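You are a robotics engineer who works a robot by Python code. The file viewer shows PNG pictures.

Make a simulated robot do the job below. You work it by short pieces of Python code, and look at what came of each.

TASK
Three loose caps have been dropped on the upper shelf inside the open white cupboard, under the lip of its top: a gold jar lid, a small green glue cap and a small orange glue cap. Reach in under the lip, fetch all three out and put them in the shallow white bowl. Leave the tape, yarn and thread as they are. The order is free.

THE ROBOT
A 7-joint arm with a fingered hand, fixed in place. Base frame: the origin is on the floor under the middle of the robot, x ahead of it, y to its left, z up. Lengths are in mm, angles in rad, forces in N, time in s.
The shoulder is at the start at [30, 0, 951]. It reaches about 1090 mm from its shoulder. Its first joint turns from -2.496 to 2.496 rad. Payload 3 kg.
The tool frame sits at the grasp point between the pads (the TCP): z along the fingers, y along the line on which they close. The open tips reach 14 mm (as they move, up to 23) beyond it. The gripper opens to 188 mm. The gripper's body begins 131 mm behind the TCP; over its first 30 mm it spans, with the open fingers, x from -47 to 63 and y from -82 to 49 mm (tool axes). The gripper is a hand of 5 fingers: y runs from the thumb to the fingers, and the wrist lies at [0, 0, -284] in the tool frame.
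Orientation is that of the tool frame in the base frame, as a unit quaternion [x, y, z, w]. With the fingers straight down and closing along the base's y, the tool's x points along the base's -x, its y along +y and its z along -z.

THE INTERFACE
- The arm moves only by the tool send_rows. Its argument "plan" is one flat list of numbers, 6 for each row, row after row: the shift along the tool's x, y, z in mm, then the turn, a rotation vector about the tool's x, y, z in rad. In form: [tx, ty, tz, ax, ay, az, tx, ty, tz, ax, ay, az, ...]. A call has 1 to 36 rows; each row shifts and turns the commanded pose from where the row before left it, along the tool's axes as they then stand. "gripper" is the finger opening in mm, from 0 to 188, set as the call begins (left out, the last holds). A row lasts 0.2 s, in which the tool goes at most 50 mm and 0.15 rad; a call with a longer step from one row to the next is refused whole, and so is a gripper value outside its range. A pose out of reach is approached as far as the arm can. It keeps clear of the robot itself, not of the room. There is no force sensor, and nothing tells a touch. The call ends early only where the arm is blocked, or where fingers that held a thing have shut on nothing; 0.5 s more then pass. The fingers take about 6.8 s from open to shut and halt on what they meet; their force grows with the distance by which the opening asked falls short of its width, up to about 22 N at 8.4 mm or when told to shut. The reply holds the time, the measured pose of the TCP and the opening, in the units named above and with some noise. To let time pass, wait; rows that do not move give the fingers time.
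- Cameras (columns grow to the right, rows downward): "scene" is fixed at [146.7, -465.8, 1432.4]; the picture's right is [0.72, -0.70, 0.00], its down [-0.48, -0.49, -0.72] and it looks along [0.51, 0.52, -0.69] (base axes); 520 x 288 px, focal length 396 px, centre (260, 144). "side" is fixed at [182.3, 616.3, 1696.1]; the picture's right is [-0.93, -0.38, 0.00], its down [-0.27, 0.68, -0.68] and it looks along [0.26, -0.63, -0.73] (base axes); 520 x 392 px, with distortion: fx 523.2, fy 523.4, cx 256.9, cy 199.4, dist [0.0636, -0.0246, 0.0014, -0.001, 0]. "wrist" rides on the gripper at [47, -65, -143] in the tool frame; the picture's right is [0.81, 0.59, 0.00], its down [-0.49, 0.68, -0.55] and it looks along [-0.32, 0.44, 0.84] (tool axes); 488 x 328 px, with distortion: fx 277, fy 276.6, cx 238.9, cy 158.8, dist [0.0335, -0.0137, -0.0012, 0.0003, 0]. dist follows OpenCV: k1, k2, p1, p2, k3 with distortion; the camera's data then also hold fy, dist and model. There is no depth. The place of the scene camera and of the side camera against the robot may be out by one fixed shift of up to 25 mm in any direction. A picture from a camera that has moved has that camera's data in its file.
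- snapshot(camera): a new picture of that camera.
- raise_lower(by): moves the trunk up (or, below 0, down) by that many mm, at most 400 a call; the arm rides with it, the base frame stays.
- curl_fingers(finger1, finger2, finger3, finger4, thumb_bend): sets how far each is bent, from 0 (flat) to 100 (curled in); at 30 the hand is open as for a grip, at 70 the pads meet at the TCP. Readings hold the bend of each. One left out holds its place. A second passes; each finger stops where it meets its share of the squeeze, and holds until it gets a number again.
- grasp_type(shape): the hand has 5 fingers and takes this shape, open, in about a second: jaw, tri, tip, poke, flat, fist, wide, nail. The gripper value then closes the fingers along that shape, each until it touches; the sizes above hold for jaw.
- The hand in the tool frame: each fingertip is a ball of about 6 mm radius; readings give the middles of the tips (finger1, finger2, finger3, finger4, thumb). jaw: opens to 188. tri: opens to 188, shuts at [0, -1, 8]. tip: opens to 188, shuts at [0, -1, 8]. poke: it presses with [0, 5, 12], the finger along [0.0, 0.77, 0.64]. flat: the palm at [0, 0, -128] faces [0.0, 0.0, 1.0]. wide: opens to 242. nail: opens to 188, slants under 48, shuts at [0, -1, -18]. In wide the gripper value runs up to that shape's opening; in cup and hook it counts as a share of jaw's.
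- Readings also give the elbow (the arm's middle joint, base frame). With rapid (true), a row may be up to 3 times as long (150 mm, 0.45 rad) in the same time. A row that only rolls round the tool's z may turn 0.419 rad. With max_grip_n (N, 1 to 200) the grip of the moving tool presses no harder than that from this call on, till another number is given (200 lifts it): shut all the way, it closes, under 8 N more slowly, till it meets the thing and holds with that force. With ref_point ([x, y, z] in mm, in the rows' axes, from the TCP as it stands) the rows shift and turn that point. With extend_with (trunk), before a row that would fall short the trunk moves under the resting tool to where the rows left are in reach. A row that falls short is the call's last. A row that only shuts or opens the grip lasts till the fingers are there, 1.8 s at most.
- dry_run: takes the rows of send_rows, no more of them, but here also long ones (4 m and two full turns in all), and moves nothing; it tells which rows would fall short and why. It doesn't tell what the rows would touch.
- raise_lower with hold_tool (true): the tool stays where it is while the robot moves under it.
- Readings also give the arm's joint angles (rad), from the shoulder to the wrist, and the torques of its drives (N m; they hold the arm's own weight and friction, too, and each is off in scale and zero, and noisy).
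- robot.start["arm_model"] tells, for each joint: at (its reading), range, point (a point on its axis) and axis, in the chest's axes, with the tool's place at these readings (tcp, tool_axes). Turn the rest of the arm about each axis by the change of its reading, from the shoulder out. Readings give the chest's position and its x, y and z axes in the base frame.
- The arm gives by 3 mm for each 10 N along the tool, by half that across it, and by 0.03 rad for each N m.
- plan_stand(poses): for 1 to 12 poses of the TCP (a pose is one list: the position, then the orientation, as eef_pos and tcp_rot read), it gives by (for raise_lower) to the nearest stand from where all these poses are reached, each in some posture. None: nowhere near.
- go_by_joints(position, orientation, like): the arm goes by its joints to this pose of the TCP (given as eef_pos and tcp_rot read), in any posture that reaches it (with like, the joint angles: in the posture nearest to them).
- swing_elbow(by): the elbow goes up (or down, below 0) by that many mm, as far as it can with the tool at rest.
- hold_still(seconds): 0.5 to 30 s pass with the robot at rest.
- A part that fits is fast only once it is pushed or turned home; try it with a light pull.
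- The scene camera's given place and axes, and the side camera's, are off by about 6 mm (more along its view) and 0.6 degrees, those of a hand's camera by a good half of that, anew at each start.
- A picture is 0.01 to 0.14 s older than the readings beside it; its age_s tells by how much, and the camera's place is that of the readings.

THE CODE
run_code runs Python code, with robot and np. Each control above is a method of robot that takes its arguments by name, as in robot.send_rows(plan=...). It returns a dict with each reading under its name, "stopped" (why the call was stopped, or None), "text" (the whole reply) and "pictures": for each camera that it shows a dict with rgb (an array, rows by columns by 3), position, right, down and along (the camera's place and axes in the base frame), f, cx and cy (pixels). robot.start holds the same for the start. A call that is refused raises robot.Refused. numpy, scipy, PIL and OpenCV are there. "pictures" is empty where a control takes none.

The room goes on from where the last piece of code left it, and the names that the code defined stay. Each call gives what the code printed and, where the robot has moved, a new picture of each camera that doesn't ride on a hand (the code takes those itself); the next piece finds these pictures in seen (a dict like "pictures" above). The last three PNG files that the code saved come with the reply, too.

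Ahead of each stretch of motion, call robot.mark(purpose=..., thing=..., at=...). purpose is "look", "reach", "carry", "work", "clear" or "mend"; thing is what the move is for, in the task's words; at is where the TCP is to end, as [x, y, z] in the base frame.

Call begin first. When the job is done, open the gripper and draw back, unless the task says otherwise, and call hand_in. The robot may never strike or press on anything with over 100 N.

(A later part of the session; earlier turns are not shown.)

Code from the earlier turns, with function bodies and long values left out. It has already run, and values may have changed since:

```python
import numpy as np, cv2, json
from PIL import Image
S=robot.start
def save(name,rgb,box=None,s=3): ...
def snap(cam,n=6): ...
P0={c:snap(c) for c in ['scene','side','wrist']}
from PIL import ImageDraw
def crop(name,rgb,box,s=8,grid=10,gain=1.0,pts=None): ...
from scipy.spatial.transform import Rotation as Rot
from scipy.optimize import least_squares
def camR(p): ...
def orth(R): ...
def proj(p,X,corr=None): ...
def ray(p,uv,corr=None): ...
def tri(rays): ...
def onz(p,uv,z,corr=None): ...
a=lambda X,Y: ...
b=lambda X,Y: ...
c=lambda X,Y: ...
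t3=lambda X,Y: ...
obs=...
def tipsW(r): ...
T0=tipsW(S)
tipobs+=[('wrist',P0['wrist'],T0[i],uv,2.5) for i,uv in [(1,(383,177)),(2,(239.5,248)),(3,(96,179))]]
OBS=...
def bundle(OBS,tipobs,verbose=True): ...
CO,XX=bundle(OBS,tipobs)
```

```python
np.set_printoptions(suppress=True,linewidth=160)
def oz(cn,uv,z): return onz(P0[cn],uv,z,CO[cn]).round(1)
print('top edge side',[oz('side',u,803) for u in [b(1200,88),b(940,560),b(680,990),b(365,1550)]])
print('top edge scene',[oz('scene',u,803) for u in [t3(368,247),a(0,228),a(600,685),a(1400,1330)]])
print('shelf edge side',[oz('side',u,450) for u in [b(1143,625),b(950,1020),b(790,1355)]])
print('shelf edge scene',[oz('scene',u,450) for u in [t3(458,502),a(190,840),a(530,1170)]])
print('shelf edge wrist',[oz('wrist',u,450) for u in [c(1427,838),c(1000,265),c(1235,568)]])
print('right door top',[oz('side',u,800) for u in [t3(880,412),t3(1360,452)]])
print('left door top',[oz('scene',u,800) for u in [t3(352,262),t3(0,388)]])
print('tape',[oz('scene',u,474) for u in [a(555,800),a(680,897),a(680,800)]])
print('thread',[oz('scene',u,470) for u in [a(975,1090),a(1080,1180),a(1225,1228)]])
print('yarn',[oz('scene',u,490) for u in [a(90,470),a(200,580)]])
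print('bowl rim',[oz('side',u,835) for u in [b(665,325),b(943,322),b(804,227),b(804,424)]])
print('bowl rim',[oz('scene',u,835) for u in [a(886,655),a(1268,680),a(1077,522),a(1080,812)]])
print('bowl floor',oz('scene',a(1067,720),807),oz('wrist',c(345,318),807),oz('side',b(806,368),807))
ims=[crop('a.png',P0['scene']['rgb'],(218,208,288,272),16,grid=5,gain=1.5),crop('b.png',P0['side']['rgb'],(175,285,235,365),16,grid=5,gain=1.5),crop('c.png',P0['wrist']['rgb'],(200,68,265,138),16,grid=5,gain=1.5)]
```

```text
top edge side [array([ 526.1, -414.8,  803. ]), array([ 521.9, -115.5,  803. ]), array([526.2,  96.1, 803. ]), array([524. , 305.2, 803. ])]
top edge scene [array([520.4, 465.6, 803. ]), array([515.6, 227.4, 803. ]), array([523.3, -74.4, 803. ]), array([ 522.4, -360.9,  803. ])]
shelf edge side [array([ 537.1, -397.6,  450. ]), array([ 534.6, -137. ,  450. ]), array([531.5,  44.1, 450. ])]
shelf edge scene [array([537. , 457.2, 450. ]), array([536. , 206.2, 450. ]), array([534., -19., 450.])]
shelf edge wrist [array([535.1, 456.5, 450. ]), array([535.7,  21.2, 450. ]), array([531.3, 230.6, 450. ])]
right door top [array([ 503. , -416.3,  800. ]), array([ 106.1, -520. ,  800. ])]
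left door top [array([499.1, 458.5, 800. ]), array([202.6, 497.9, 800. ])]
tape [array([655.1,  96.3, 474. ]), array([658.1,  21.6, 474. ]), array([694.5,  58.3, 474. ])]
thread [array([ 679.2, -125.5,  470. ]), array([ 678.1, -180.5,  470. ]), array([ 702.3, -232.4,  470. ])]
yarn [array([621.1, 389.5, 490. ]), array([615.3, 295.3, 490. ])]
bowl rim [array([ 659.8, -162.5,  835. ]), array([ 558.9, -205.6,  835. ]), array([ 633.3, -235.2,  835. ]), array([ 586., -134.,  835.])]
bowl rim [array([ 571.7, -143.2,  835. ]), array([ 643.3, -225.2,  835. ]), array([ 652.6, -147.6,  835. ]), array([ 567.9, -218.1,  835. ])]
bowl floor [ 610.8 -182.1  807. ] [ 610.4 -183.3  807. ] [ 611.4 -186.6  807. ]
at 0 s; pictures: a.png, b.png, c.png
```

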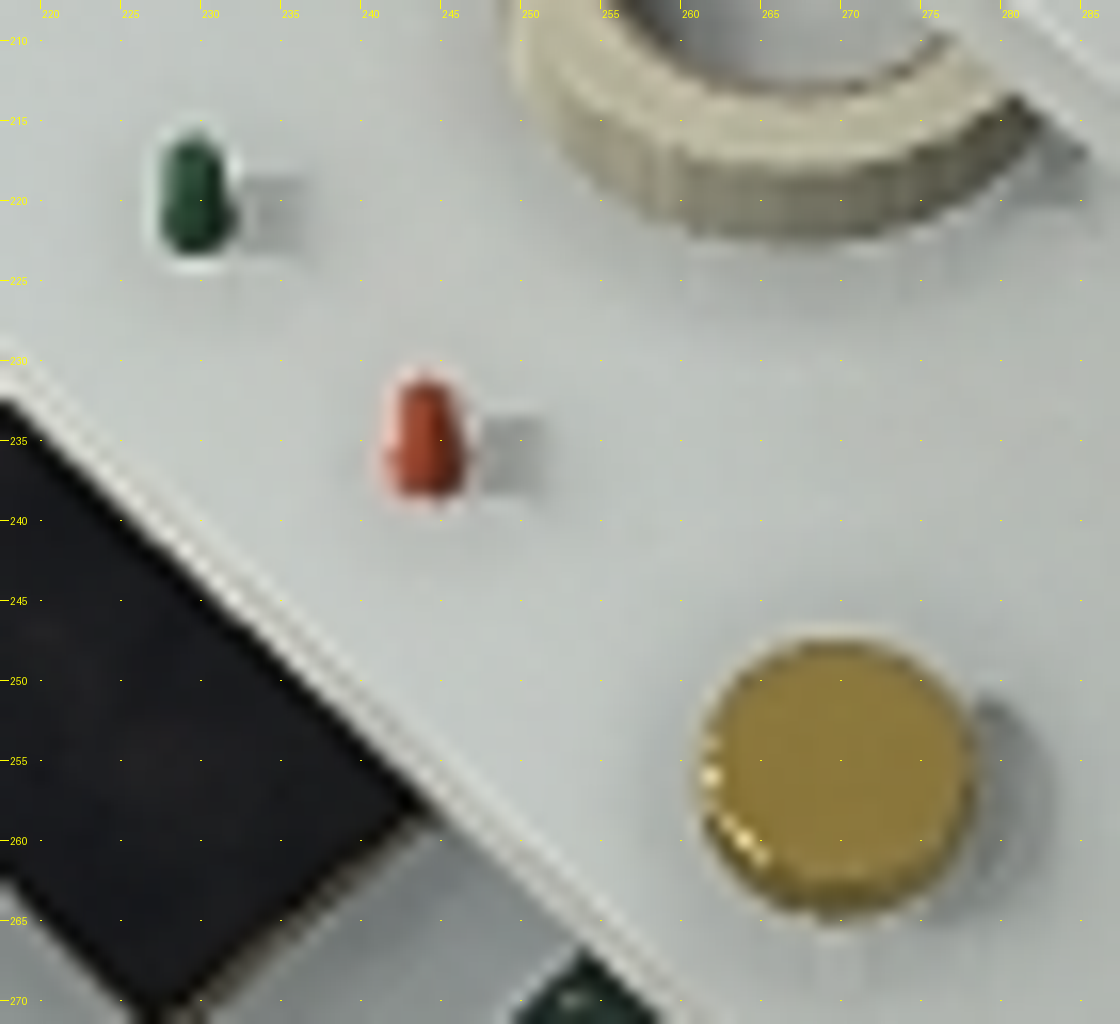

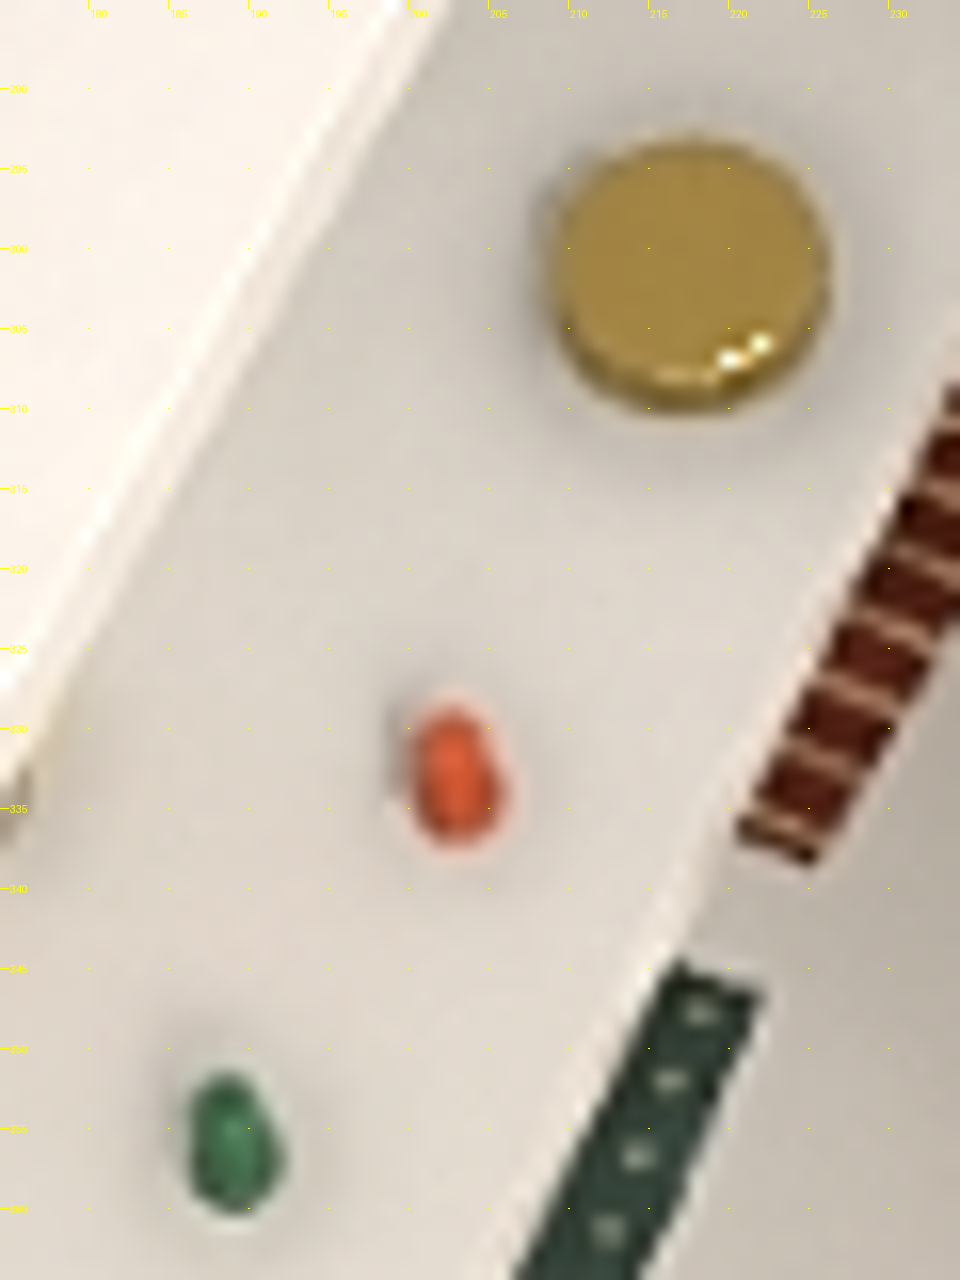

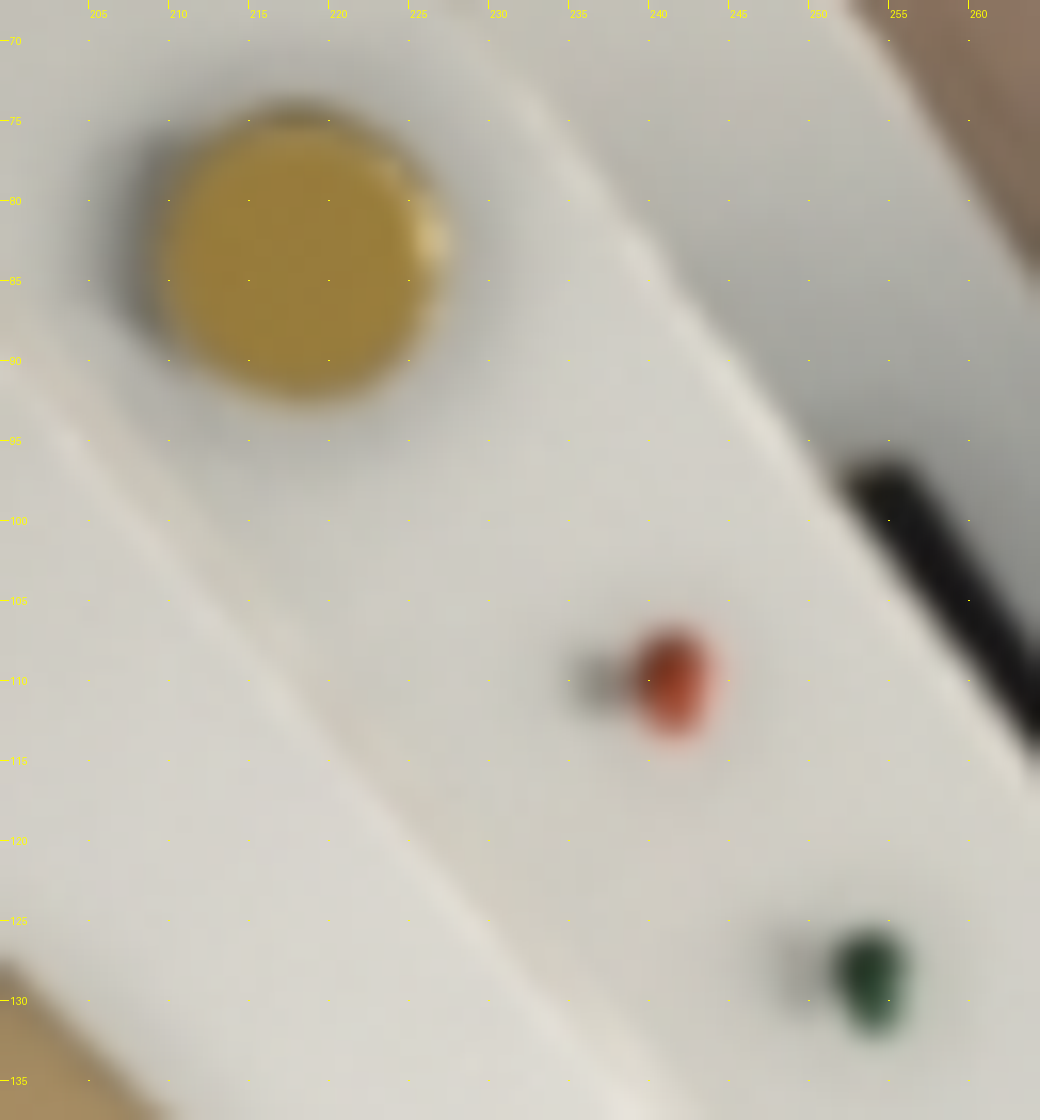

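```python
Rdown=Rot.from_quat([0,1,0,0])
def ori(tilt,roll=0,yaw=0):
    return Rot.from_euler('z',yaw,degrees=True)*Rot.from_euler('y',-tilt,degrees=True)*Rdown*Rot.from_euler('z',roll,degrees=True)
print(ori(30).apply([0,0,1]))
for t in [0,10,15,20,25,30,35,40,50,60,75,90]:
    r=robot.plan_stand(poses=[[580,y,460]+list(ori(t).as_quat()) for y in (-70,30,100)])
    print(t,r if not isinstance(r,dict) else r.get('text'))
```

```text
[ 0.5        0.        -0.8660254]
0 by: None
10 by: 0.0
15 by: 0.0
20 by: 0.0
25 by: 0.0
30 by: 0.0
35 by: 0.0
40 by: 0.0
50 by: None
60 by: None
75 by: None
90 by: None
at 0 s; pictures: scene, side
```

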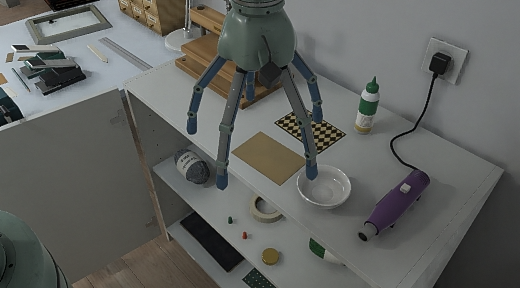

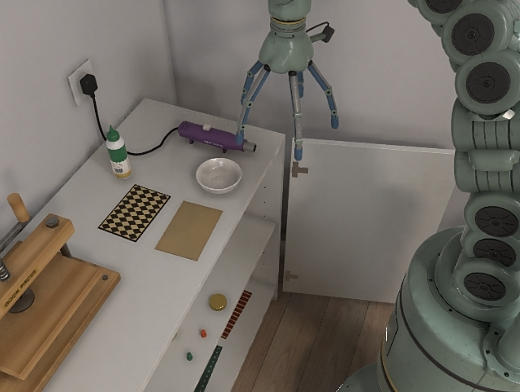

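```python
AM=S['arm_model']; q0=np.array(AM['at']); QR=np.array(AM['range']); CH=np.array(S['chest position'])
def fk(q,ch=CH):
    R=np.eye(3);t=np.zeros(3);pts=[]
    for i in range(7):
        p=np.array(AM['point'][i]);ax=np.array(AM['axis'][i])
        pts.append(R@p+t+ch)
        Ri=Rot.from_rotvec(ax*(q[i]-q0[i])).as_matrix()
        t=R@(p-Ri@p)+t;R=R@Ri
    return R@np.array(AM['tcp'])+t+ch,Rot.from_matrix(R@np.array(AM['tool_axes']).T),np.array(pts)
def ik(p,R,qs):
    f=lambda q:np.r_[fk(q)[0]-p,300*(fk(q)[1]*R.inv()).as_rotvec(),0.5*(q-qs)]
    s=least_squares(f,np.clip(qs,QR[:,0]+1e-3,QR[:,1]-1e-3),bounds=(QR[:,0],QR[:,1])); return s.x,np.linalg.norm(s.fun[:6])
for t in [15,20,25,30,35,40]:
    q,e=ik(np.array([580,30,460]),ori(t),q0); print(t,q.round(2),round(e,1),fk(q)[2][2:].round(0).tolist())
def rows_from(p,R,poses):
    rows=[];p=np.array(p,float)
    for pn,Rn in poses:
        rows+=list(R.inv().apply(np.array(pn)-p))+list((R.inv()*Rn).as_rotvec()); p=np.array(pn,float);R=Rn
    return [float(x) for x in rows]
cp,cR=np.array(S['eef_pos']),Rot.from_quat(S['tcp_rot'])
for t in (22,30):
    r=robot.dry_run(plan=rows_from(cp,cR,[([420,-120,850],ori(0)),([430,-70,650],ori(10)),([540,-70,520],ori(t)),([580,-70,460],ori(t))]))
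    print({k:v for k,v in r.items() if k!='pictures'})
crop('a.png',P0['side']['rgb'],(220,0,520,392),3,grid=20,gain=1.4)
```

```text
15 [-0.12  0.65  0.02  0.04 -0.01  0.24 -1.48] 60.9 [[166.0, 7.0, 1112.0], [331.0, 19.0, 951.0], [383.0, 23.0, 920.0], [457.0, 26.0, 777.0], [476.0, 27.0, 720.0]]
20 [-0.13  0.65  0.02  0.06 -0.03  0.2  -1.46] 55.1 [[166.0, 7.0, 1112.0], [331.0, 21.0, 951.0], [381.0, 25.0, 916.0], [446.0, 26.0, 769.0], [468.0, 27.0, 714.0]]
25 [-0.13  0.65  0.02  0.08 -0.06  0.15 -1.42] 52.3 [[166.0, 8.0, 1112.0], [331.0, 23.0, 951.0], [378.0, 27.0, 913.0], [433.0, 26.0, 762.0], [459.0, 27.0, 708.0]]
30 [-0.14  0.65  0.02  0.09 -0.08  0.11 -1.39] 52.8 [[166.0, 10.0, 1112.0], [331.0, 25.0, 951.0], [376.0, 29.0, 910.0], [420.0, 25.0, 756.0], [450.0, 25.0, 703.0]]
35 [-0.16  0.65  0.04  0.11 -0.    0.07 -1.48] 56.7 [[165.0, 12.0, 1112.0], [331.0, 21.0, 951.0], [373.0, 24.0, 907.0], [407.0, 21.0, 750.0], [440.0, 23.0, 700.0]]
40 [-0.15  0.65  0.05  0.13  0.12  0.02 -1.62] 63.2 [[166.0, 10.0, 1112.0], [332.0, 15.0, 951.0], [371.0, 16.0, 905.0], [394.0, 22.0, 746.0], [429.0, 23.0, 697.0]]
{'stopped': None, 'text': 'every row is in reach\nfingertips at the last pose, as now bent (base frame): [[495.0, -102.0, 417.0], [528.0, 10.0, 430.0], [637.0, 10.0, 475.0], [671.0, -102.0, 488.0], [583.0, -171.0, 453.0]]', 'every row is in reach': '', 'fingertips at the last pose, as now bent (base frame)': [[495.0, -102.0, 417.0], [528.0, 10.0, 430.0], [637.0, 10.0, 475.0], [671.0, -102.0, 488.0], [583.0, -171.0, 453.0]]}
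{'stopped': None, 'text': 'every row is in reach\nfingertips at the last pose, as now bent (base frame): [[501.0, -102.0, 406.0], [533.0, 10.0, 424.0], [635.0, 10.0, 482.0], [666.0, -102.0, 500.0], [584.0, -171.0, 453.0]]', 'every row is in reach': '', 'fingertips at the last pose, as now bent (base frame)': [[501.0, -102.0, 406.0], [533.0, 10.0, 424.0], [635.0, 10.0, 482.0], [666.0, -102.0, 500.0], [584.0, -171.0, 453.0]]}
at 0 s; pictures: scene, side, a.png
```

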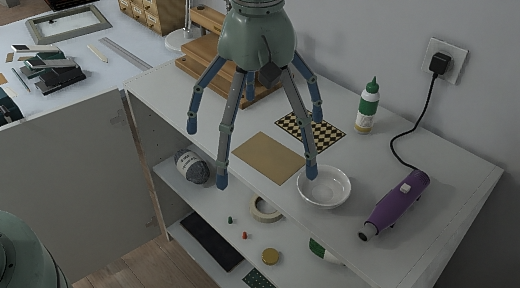

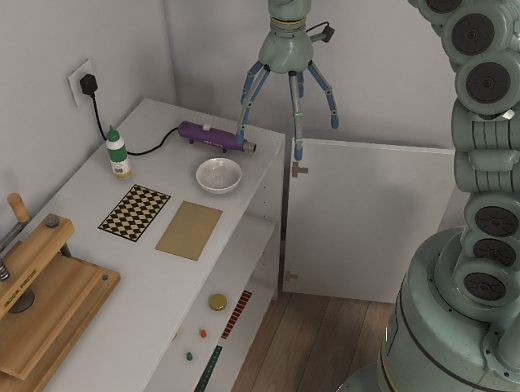

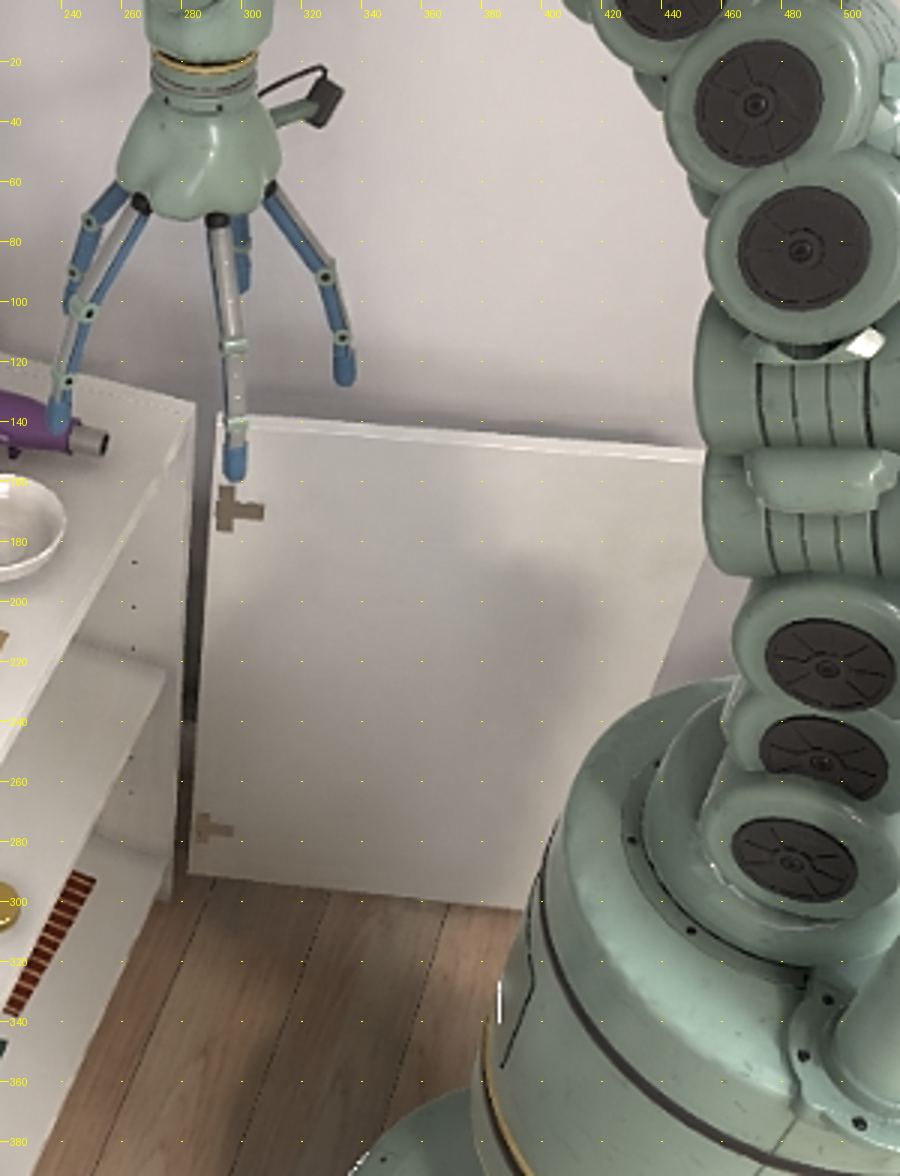

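```python
for t in (15,20,25,30,35):
  for y in (-70,100):
    poses=[([420,-120,850],ori(0)),([430,y,650],ori(10)),([540,y,520],ori(t))]+[([580,y,z],ori(t)) for z in range(480,380,-5)]
    r=robot.dry_run(plan=rows_from(cp,cR,poses))
    print(t,y,r['text'].split('fingertips')[0])
for z in (450,440,430,420,400):
    print(z,robot.plan_stand(poses=[[580,100,z]+list(ori(25).as_quat())])['text'])
```

```text
15 -70 would fall short: row 19, 20, 21, 22, 23 (row 19: joint 2 at its end (1 is at the shoulder); short by 5.0 mm and 0.0 rad; the last pose is in reach with the trunk moved by -50.0 mm; with extend_with the robot looks for a place from which the rows are in reach)

15 100 would fall short: row 18, 19, 20, 21, 22, 23 (row 18: joint 2 at its end (1 is at the shoulder); short by 4.0 mm and 0.0 rad; the last pose is in reach with the trunk moved by -50.0 mm; with extend_with the robot looks for a place from which the rows are in reach)

20 -70 would fall short: row 20, 21, 22, 23 (row 20: joint 2 at its end (1 is at the shoulder); short by 6.0 mm and 0.0 rad; the last pose is in reach with the trunk moved by -50.0 mm; with extend_with the robot looks for a place from which the rows are in reach)

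20 100 would fall short: row 19, 20, 21, 22, 23 (row 19: joint 2 at its end (1 is at the shoulder); short by 4.0 mm and 0.0 rad; the last pose is in reach with the trunk moved by -50.0 mm; with extend_with the robot looks for a place from which the rows are in reach)

25 -70 would fall short: row 20, 21, 22, 23 (row 20: joint 2 at its end (1 is at the shoulder); short by 5.0 mm and 0.0 rad; the last pose is in reach with the trunk moved by -50.0 mm; with extend_with the robot looks for a place from which the rows are in reach)

25 100 would fall short: row 20, 21, 22, 23 (row 20: joint 2 at its end (1 is at the shoulder); short by 8.0 mm and 0.0 rad; the last pose is in reach with the trunk moved by -50.0 mm; with extend_with the robot looks for a place from which the rows are in reach)

30 -70 would fall short: row 19, 20, 21, 22, 23 (row 19: joint 2 at its end (1 is at the shoulder); short by 5.0 mm and 0.0 rad; the last pose is in reach with the trunk moved by -50.0 mm; with extend_with the robot looks for a place from which the rows are in reach)

30 100 would fall short: row 19, 20, 21, 22, 23 (row 19: joint 2 at its end (1 is at the shoulder); short by 6.0 mm and 0.0 rad; the last pose is in reach with the trunk moved by -50.0 mm; with extend_with the robot looks for a place from which the rows are in reach)

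35 -70 would fall short: row 17, 18, 19, 20, 21, 22, 23 (row 17: joint 2 at its end (1 is at the shoulder); short by 4.0 mm and 0.0 rad; the last pose is in reach with the trunk moved by -50.0 mm; with extend_with the robot looks for a place from which the rows are in reach)

35 100 would fall short: row 17, 18, 19, 20, 21, 22, 23 (row 17: joint 2 at its end (1 is at the shoulder); short by 5.0 mm and 0.0 rad; the last pose is in reach with the trunk moved by -50.0 mm; with extend_with the robot looks for a place from which the rows are in reach)

450 by: 0.0
440 by: 0.0
430 by: 0.0
420 by: 0.0
400 by: None
at 0 s; pictures: scene, side
```

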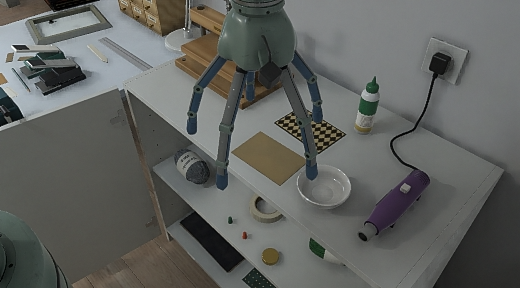

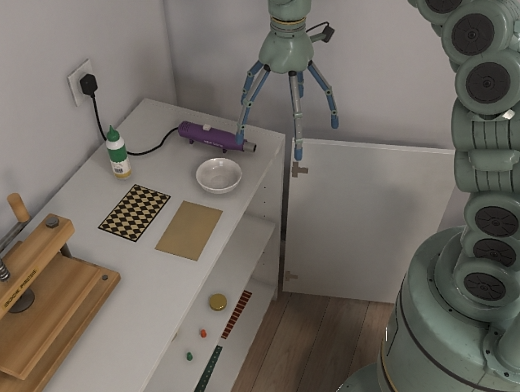

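```python
from scipy.interpolate import PchipInterpolator, CubicSpline
def O(tilt,side=0,roll=0): return Rot.from_euler('x',side,degrees=True)*ori(tilt,roll)
def path(wps,vmax=42,acc=14,v_end=0):
    W=np.array(wps,float); wt=np.array([1,1,1,5.5,5.5,5.5])
    s=np.r_[0,np.cumsum(np.linalg.norm(np.diff(W,axis=0)*wt,axis=1))]
    sp=PchipInterpolator(s,W); u=np.linspace(0,s[-1],2000); Q=sp(u)
    L=np.r_[0,np.cumsum(np.linalg.norm(np.diff(Q,axis=0)*wt,axis=1))]
    for n in range(1,200):
        i=np.arange(n); v=np.minimum(vmax,np.minimum((i+1)*acc,(n-i)*acc*0.7+v_end))
        if v.sum()>=L[-1]: break
    d=np.cumsum(v)*L[-1]/v.sum()
    return sp(np.interp(d,L,u))
def poses_of(Q): return [(q[:3],O(*q[3:])) for q in Q]
ANG=np.radians([-18,54,126,198,-90])
def handpts(tips):
    P=[]
    for t,an in zip(np.array(tips,float),ANG):
        e=np.array([np.cos(an),np.sin(an),0]); b0=38*e+[0,0,-131]
        for f in np.linspace(0,1,9):
            P.append(np.r_[b0+(t-b0)*f+e*22*np.sin(np.pi*f),6 if f==1 else 8])
    for z,rr in [(-145,50),(-170,46),(-200,36),(-230,38),(-260,42),(-284,45),(-310,45),(-340,45),(-370,46)]: P.append([0,0,z,rr])
    P.append([50,-69,-153,24]); return np.array(P)
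BOX={'top':([522,-415,783],[930,470,803]),'shelf':([534,-400,430],[930,457,450]),'tape':([640,5,450],[748,112,476]),'thread':([650,-260,450],[760,-115,520]),
     'gun':([560,-360,803],[790,-280,870]),'glue':([800,-170,803],[870,-100,960])}
def clear(Q,tips):
    H=handpts(tips); out={}
    for k,(lo,hi) in BOX.items():
        m=[]
        for p,R in poses_of(Q):
            X=p+R.apply(H[:,:3]); m.append((np.linalg.norm(np.maximum(0,np.maximum(np.array(lo)-X,X-np.array(hi))),axis=1)-H[:,3]).min())
        out[k]=(round(float(min(m)),1),int(np.argmin(m)))
    return out
tipsL=[[95,-31,8],[7.5,10,10],[-7.5,10,10],[-95,-31,8],[0,-58,17]]
cur=np.array([446.6,-164.4,1058.9,0,0,0])
Q1=path([cur,[398,-115,850,0,0,0],[400,-80,720,3,0,0],[455,-58,590,13,-2,0]])
Q2=path([Q1[-1],[520,-50,525,20,-4,0],[562,-50,495,22,-4,0],[575,-50,470,22,-4,0]])
print(len(Q1),clear(Q1,tipsL)); print(len(Q2),clear(Q2,tipsL))
print(robot.dry_run(plan=rows_from(cur[:3],O(0),poses_of(np.r_[Q1,Q2])))['text'])
# robot body radius from its outline in the side picture
for uv in [(380,370),(390,330),(405,270),(420,243)]:
    c_,d_=ray(P0['side'],uv,CO['side']); t_=-(c_[:2]@d_[:2])/(d_[:2]@d_[:2]); X=c_+t_*d_; print(uv,np.linalg.norm(X[:2]).round(),X[2].round())
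print('glue',oz('side',b(228,335),803),'gun',oz('side',b(1020,168),835),oz('side',b(565,50),835))
```

```text
15 {'top': (20.0, 7), 'shelf': (140.3, 14), 'tape': (177.1, 14), 'thread': (128.1, 14), 'gun': (132.5, 4), 'glue': (269.6, 0)}
8 {'top': (23.4, 7), 'shelf': (1.3, 7), 'tape': (56.9, 7), 'thread': (29.0, 7), 'gun': (227.2, 0), 'glue': (276.1, 4)}
every row is in reach
fingertips at the last pose, as now bent (base frame): [[489.0, -84.0, 429.0], [523.0, 29.0, 435.0], [632.0, 32.0, 479.0], [666.0, -79.0, 500.0], [578.0, -150.0, 469.0]]
(380, 370) 130.0 525.0
(390, 330) 139.0 706.0
(405, 270) 150.0 918.0
(420, 243) 142.0 999.0
glue [ 838.7 -118.6  803. ] gun [ 565.6 -302.   835. ] [ 776.4 -298.3  835. ]
at 0 s; pictures: scene, side
```

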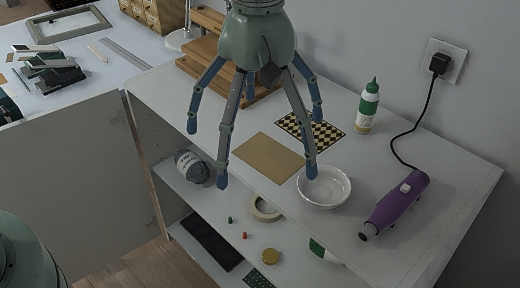

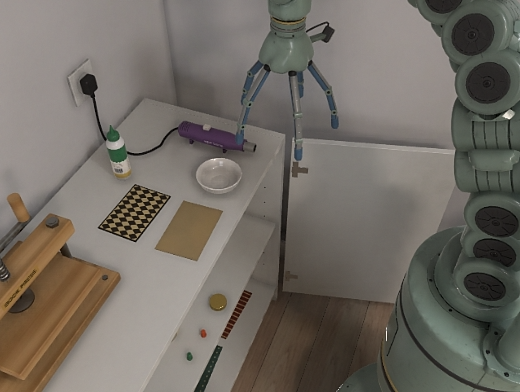

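```python
LOG=[]
def show(r):
    for k in ['stopped','time','eef_pos','tcp_rot','width','bend','fingertips','joint angles','joint torques','elbow','chest position','trunk travel left (down, up)']: print(k,r.get(k))
    LOG.append(r)
def go(wps,vmax=42,acc=14,Q=None,**kw):
    global cur,last
    if Q is None: Q=path([cur]+list(wps),vmax,acc)
    r=robot.send_rows(plan=rows_from(cur[:3],O(*cur[3:]),poses_of(Q)),**kw)
    cur=np.array(Q[-1]); last=r; show(r)
    print('rows',len(Q),'err',(np.array(r['eef_pos'])-cur[:3]).round(1),np.degrees((Rot.from_quat(r['tcp_rot'])*O(*cur[3:]).inv()).as_rotvec()).round(2))
    return r
wp=[[388,-115,850,0,0,0],[390,-80,720,3,0,0],[470,-55,575,15,-2,0]]
print(clear(path([cur]+wp),tipsL),clear(path([cur]+wp),S['fingertips']))
robot.mark(purpose='reach',thing='gold jar lid',at=[575,-50,470])
r=robot.curl_fingers(finger2=67,finger3=67,thumb_bend=47); show(r)
r=go(wp,max_grip_n=10); print(r['text'])
P1={c_:snap(c_) for c_ in ['scene','side','wrist']}; R1=r
save('a.png',np.clip(P1['wrist']['rgb']*1.3,0,255))
```

```text
{'top': (30.1, 7), 'shelf': (119.6, 15), 'tape': (160.3, 15), 'thread': (110.7, 15), 'gun': (136.4, 4), 'glue': (270.5, 0)} {'top': (30.7, 7), 'shelf': (124.9, 15), 'tape': (146.6, 15), 'thread': (111.1, 15), 'gun': (136.8, 4), 'glue': (271.1, 0)}
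stopped None
time 1.3
eef_pos [446.5, -164.0, 1058.7]
tcp_rot [0.0, 1.0, 0.0, 0.0]
width 95.6
bend [30.0, 55.0, 55.0, 30.0, 35.0]
fingertips [[94.7, -30.3, 8.4], [22.2, 32.3, 15.5], [-22.7, 31.3, 15.0], [-94.3, -31.0, 8.0], [-0.1, -87.9, 9.7]]
joint angles [0.14, 0.136, 0.157, 0.271, -0.29, 0.545, -1.859]
joint torques [-0.89, -12.14, -1.34, -3.79, -0.08, -0.04, 0.08]
elbow [254.1, -109.6, 1412.0]
chest position [-1.3, -0.4, 1036.8]
trunk travel left (down, up) [-60.0, 430.0]
stopped None
time 5.0
eef_pos [471.0, -56.6, 577.3]
tcp_rot [-0.003, 0.992, -0.018, 0.129]
width 84.6
bend [30.0, 67.0, 67.0, 30.0, 48.0]
fingertips [[94.7, -30.3, 8.4], [7.8, 10.9, 8.1], [-8.3, 11.1, 7.8], [-94.3, -31.0, 8.0], [-0.5, -60.1, 8.0]]
joint angles [0.19, 0.414, -0.101, 0.499, -0.084, -0.119, -1.487]
joint torques [-0.87, -13.49, 0.59, 0.16, 0.01, -0.35, 0.11]
elbow [402.0, -33.0, 1089.1]
chest position [-1.4, -0.4, 1036.8]
trunk travel left (down, up) [-60.0, 430.0]
rows 16 err [ 1.  -1.6  2.3] [-0.09  0.18  0.07]
time: 5.0
eef_pos: [471.0, -56.6, 577.3]
tcp_rot: [-0.003, 0.992, -0.018, 0.129]
width: 84.6
shape: fingers
bend: [30.0, 67.0, 67.0, 30.0, 48.0]
fingertips: [[94.7, -30.3, 8.4], [7.8, 10.9, 8.1], [-8.3, 11.1, 7.8], [-94.3, -31.0, 8.0], [-0.5, -60.1, 8.0]]
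joint angles: [0.19, 0.414, -0.101, 0.499, -0.084, -0.119, -1.487]
joint torques: [-0.87, -13.49, 0.59, 0.16, 0.01, -0.35, 0.11]
elbow: [402.0, -33.0, 1089.1]
joints allow a turn about the tool's z of: [6.109, -2.618]
trunk travel left (down, up): [-60.0, 430.0]
chest position: [-1.4, -0.4, 1036.8]
chest axes: [[1.0, 0.0, 0.0001], [0.0, 1.0, 0.0], [-0.0001, 0.0, 1.0]]
at 5 s; pictures: scene, side, a.png
```

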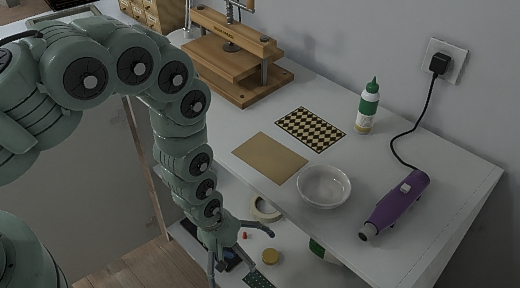

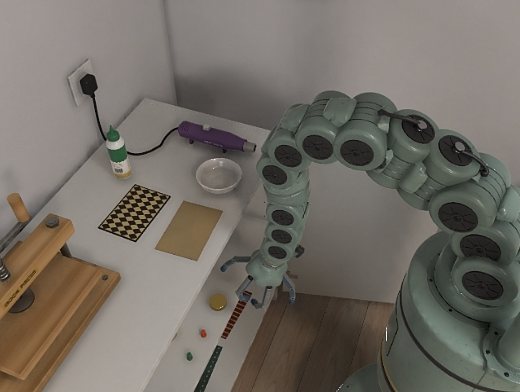

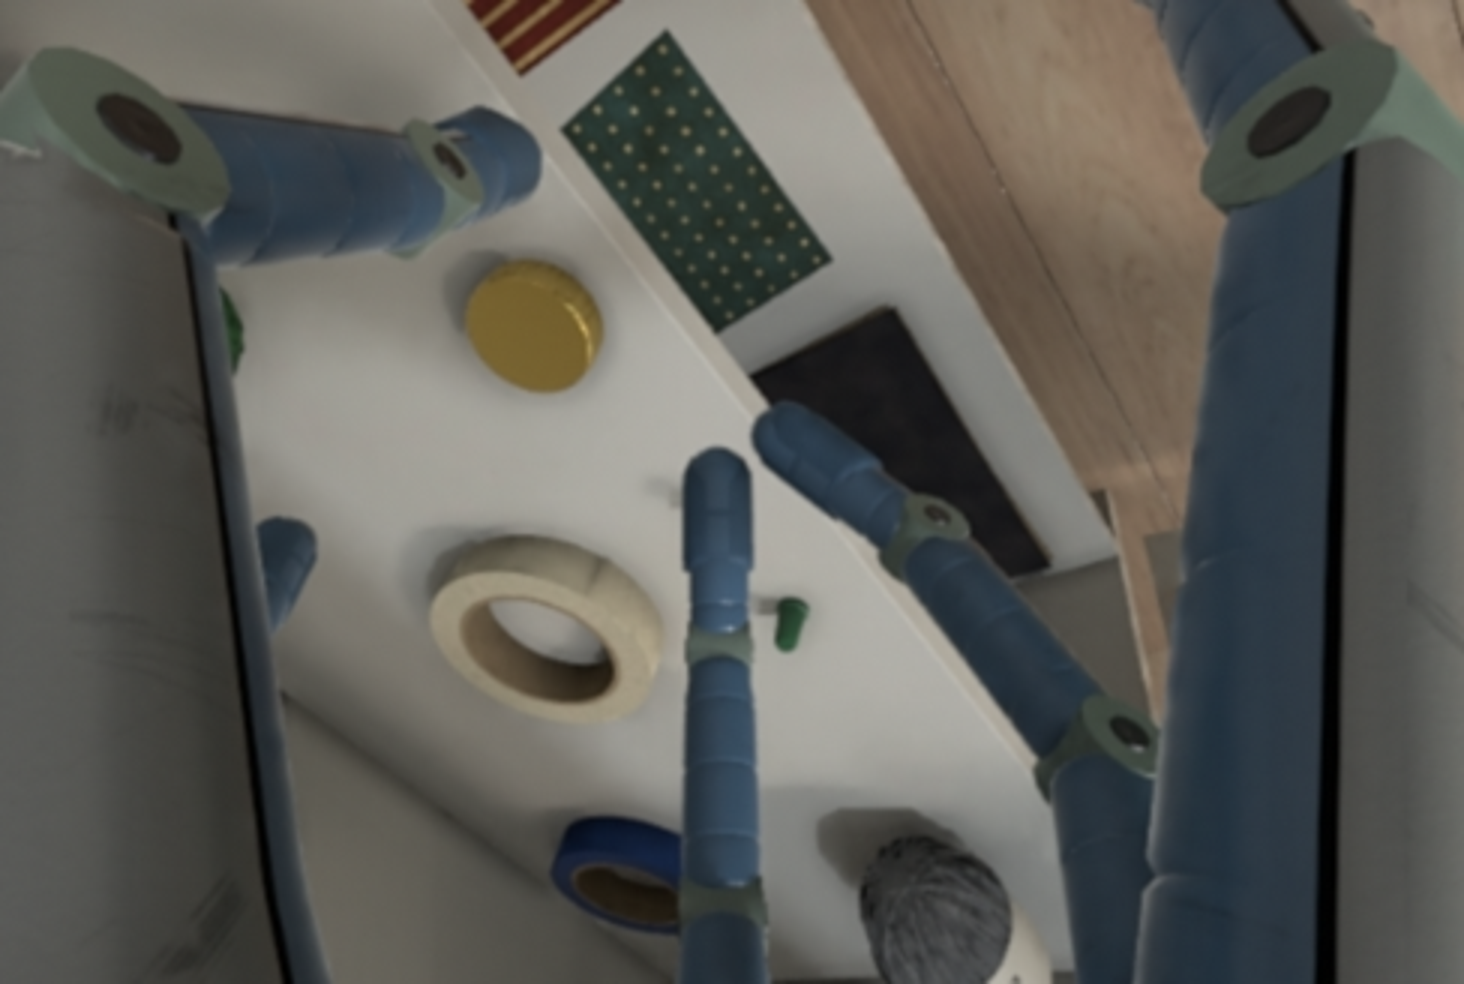

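```python
print('fk check',fk(np.array(R1['joint angles']))[0].round(1),fk(np.array(R1['joint angles']))[2].round(0).tolist())
from scipy.ndimage import map_coordinates
from scipy.spatial import ConvexHull
def chroma(rgb,kind):
    r_,g_,b_=[rgb[...,i].astype(float) for i in range(3)]
    return {'lid':(r_+g_)/2-b_,'orange':r_-(g_+b_)/2,'green':g_-r_}[kind]
def outline(p,kind,c0,rmax,n=48):
    # sub-pixel outline: half-level of the blue (lid, orange) or red (green) channel near the chroma edge
    ch=chroma(p['rgb'],kind)/(p['rgb'].mean(2)+10); lum=p['rgb'][...,0 if kind=='green' else 2].astype(float); pts=[]
    for an in np.linspace(0,2*np.pi,n,endpoint=False):
        t=np.arange(0,rmax,0.1); xs=c0[0]+t*np.cos(an); ys=c0[1]+t*np.sin(an)
        v=map_coordinates(ch,[ys,xs],order=1); l=map_coordinates(lum,[ys,xs],order=1)
        i=np.argmax(v<0.4*v[:10].mean())
        if i==0 or i+20>=len(t): continue
        lo=l[max(i-22,0)]; hi=l[i+20]
        if hi-lo<25: continue
        j=max(i-22,0)+np.argmax(l[max(i-22,0):]>(lo+hi)/2); pts.append((xs[j],ys[j]))
    return np.array(pts)
TH=np.linspace(0,2*np.pi,90,endpoint=False)
def rings(x,y,prof): return np.concatenate([np.c_[x+rr*np.cos(TH),y+rr*np.sin(TH),np.full(len(TH),z)] for rr,z in prof])
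def sil_res(p,co,X,pts):
    uv=proj(p,X,co); eq=ConvexHull(uv).equations; return (pts@eq[:,:2].T+eq[:,2]).max(1)
lidX=lambda v:rings(v[0],v[1],[(v[3],v[2]),(v[3],v[2]+v[4]-1.5),(v[3]-1.5,v[2]+v[4])])
LV=[]
for cn,p,rm in [('scene',P0['scene'],16),('side',P0['side'],16),('wrist',P0['wrist'],16),('wrist',P1['wrist'],34)]:
    LV.append((cn,p,outline(p,'lid',proj(p,[580.4,-69.6,458],CO[cn])[0],rm)))
s=least_squares(lambda v:np.concatenate([sil_res(p,CO[cn],lidX(v),pts) for cn,p,pts in LV]),[580,-70,450,24,12])
print(s.x.round(1),np.std(s.fun))
T1=tipsW(R1)
crop('a.png',P1['wrist']['rgb'],(130,0,300,175),8,gain=1.4,pts=np.r_[LV[3][2],proj(P1['wrist'],T1,CO['wrist'])])
crop('b.png',P1['wrist']['rgb'],(215,90,385,230),8,gain=1.4,pts=proj(P1['wrist'],[XX['green'],XX['orange']],CO['wrist']))
print(proj(P1['wrist'],XX['lid'],CO['wrist']))
```

```text
fk check [360.1 -65.6 714.3] [[29.0, -0.0, 952.0], [53.0, -5.0, 1155.0], [163.0, -36.0, 1194.0], [394.0, -37.0, 1175.0], [387.0, -41.0, 1115.0], [289.0, -56.0, 989.0], [304.0, -58.0, 931.0]]
[581.3 -68.8 449.6  24.4  13.3] 0.5419221562394764
[[173.76781929 111.60881874]]
at 5 s; pictures: a.png, b.png
```

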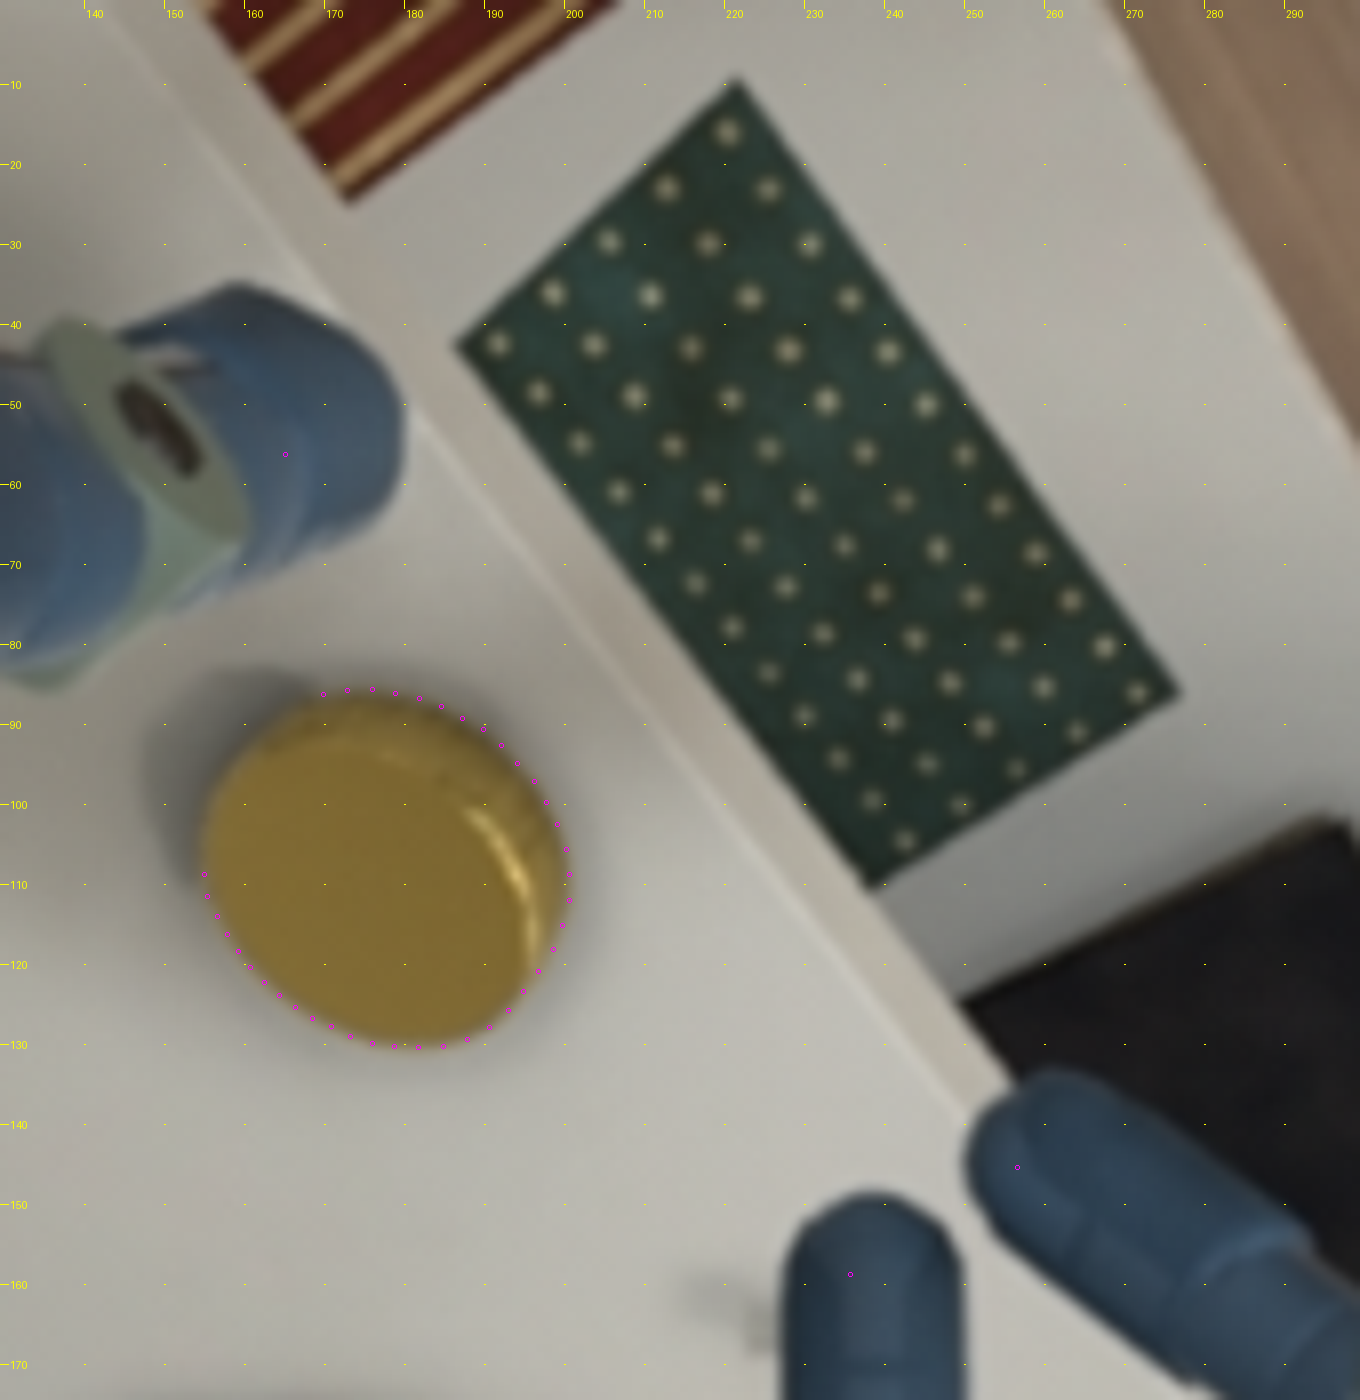

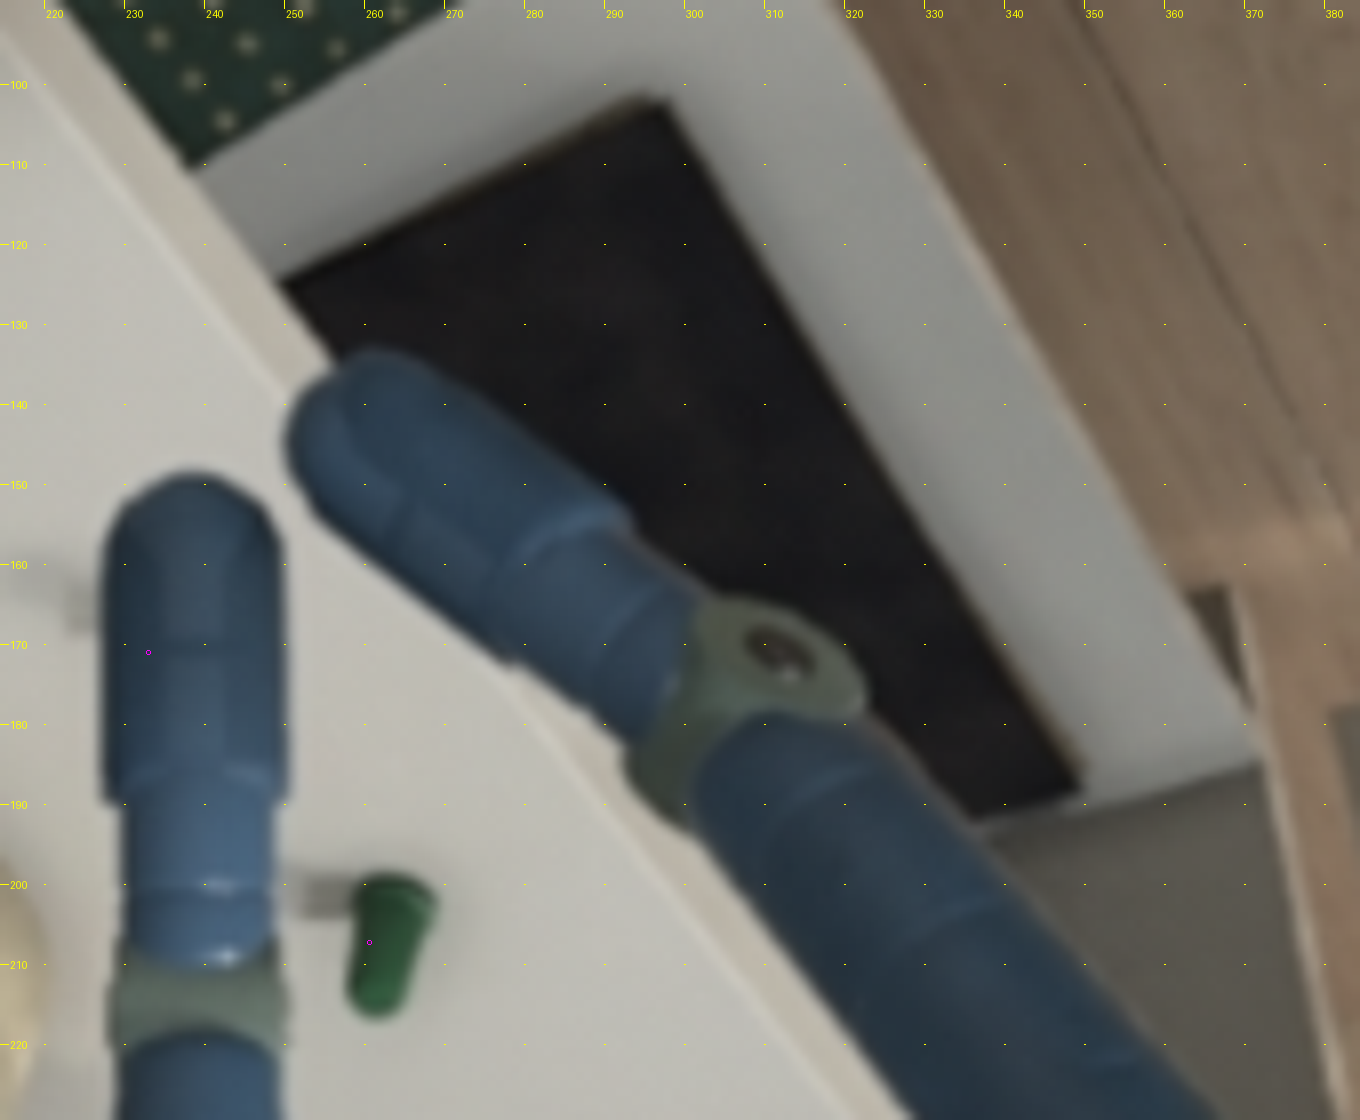

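```python
def chain(q,v,dz=0):
    z1,L2,a_,L3,b_,L4,c_,d_,L6=v
    R=Rot.from_euler('z',-q[0]); p=CH+[30,0,z1+dz]; pts=[p]
    seq=[('y',q[1],L2),('y',q[1],L2),('y',q[1],a_),('x',q[2],L3),('x',q[2],b_),('y',q[3],L4),('y',q[3],L4),('y',q[3],L4),('y',q[3],c_),('z',q[4],d_),('y',q[5],L6),('y',q[5],L6),('y',q[5],284)]
    for ax,an,L in seq:
        R=R*Rot.from_euler(ax,an); p=p+R.apply([0,0,L]); pts.append(p)
    return np.array(pts),R
def rs(v):
    P,_=chain(q0,v); A=np.array(AM['point'])+CH
    P2,_=chain(R1['joint angles'],v)
    return np.r_[P[2]-A[1],P[4]-A[2],P[8]-A[3],P[9]-A[4],P[12]-A[5],P2[13]-R1['eef_pos'],0.3*(P2[8]-R1['elbow']),0.02*(v[1:]-60)]
s=least_squares(rs,np.r_[0,[60.]*8]); LK=s.x; print(LK.round(1),s.fun.round(1))
def ik2(p,R,qs):
    qs=np.array(qs)[:6]
    def f(q):
        P,Rr=chain(q,LK); return np.r_[P[-1]-p,300*(Rr.apply([0,0,1])-R.apply([0,0,1])),0.5*(q-qs)]
    s=least_squares(f,qs,bounds=(QR[:6,0],QR[:6,1])); return s.x,chain(s.x,LK)[0]
for t in (16,18,20,22,25):
    q,P=ik2(np.array([578,-50,467]),O(t),R1['joint angles'])
    D=np.concatenate([np.linspace(P[i],P[i+1],30) for i in range(8,13)])
    d=np.hypot(np.maximum(0,522-D[:,0]),np.maximum(0,np.maximum(785-D[:,2],D[:,2]-803))).min()
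    print(t,q.round(2),P[8:13,[0,2]].round().tolist(),'axis-lip',d.round(1))
Pn,_=chain(R1['joint angles'],LK)
crop('a.png',P1['side']['rgb'],(205,120,335,320),7,gain=1.4,pts=proj(P1['side'],Pn,CO['side']))
crop('b.png',P1['scene']['rgb'],(130,70,290,288),6,gain=1.6,pts=proj(P1['scene'],Pn,CO['scene']))
print([round(float((x-P1['side']['position'])@P1['side']['along']/523),2) for x in Pn[8:]],[round(float((x-P1['scene']['position'])@P1['scene']['along']/395.6),2) for x in Pn[8:]])
```

```text
[-5.7 63.4 59.8 61.3 63.3 59.8 60.4 55.3 61.1] [ 1.1 -0.2 -0.3  1.  -0.2 -0.5  0.1 -0.3  0.6 -0.1 -0.2  0.6 -0.4 -0.2 -0.1 -0.9 -1.  -0.2 -0.1 -0.5 -0.3  0.1 -0.   0.   0.1 -0.   0.  -0.1  0. ]
16 [ 0.2   0.57 -0.07  0.28 -0.08  0.01] [[431.0, 968.0], [449.0, 910.0], [465.0, 857.0], [483.0, 799.0], [500.0, 740.0]] axis-lip 34.0
18 [ 0.2   0.57 -0.06  0.3  -0.08 -0.02] [[428.0, 967.0], [443.0, 908.0], [457.0, 855.0], [473.0, 796.0], [490.0, 737.0]] axis-lip 44.2
20 [ 0.19  0.57 -0.06  0.31 -0.08 -0.05] [[425.0, 965.0], [437.0, 906.0], [448.0, 852.0], [463.0, 792.0], [481.0, 734.0]] axis-lip 54.3
22 [ 0.19  0.57 -0.06  0.32 -0.07 -0.08] [[422.0, 963.0], [431.0, 903.0], [439.0, 848.0], [453.0, 789.0], [472.0, 730.0]] axis-lip 64.5
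25 [ 0.2   0.57 -0.05  0.34 -0.06 -0.12] [[417.0, 958.0], [422.0, 897.0], [427.0, 842.0], [439.0, 782.0], [458.0, 724.0]] axis-lip 79.8
[1.74, 1.83, 1.91, 2.0, 2.09, 2.52] [1.49, 1.58, 1.67, 1.77, 1.88, 2.44]
at 5 s; pictures: a.png, b.png
```

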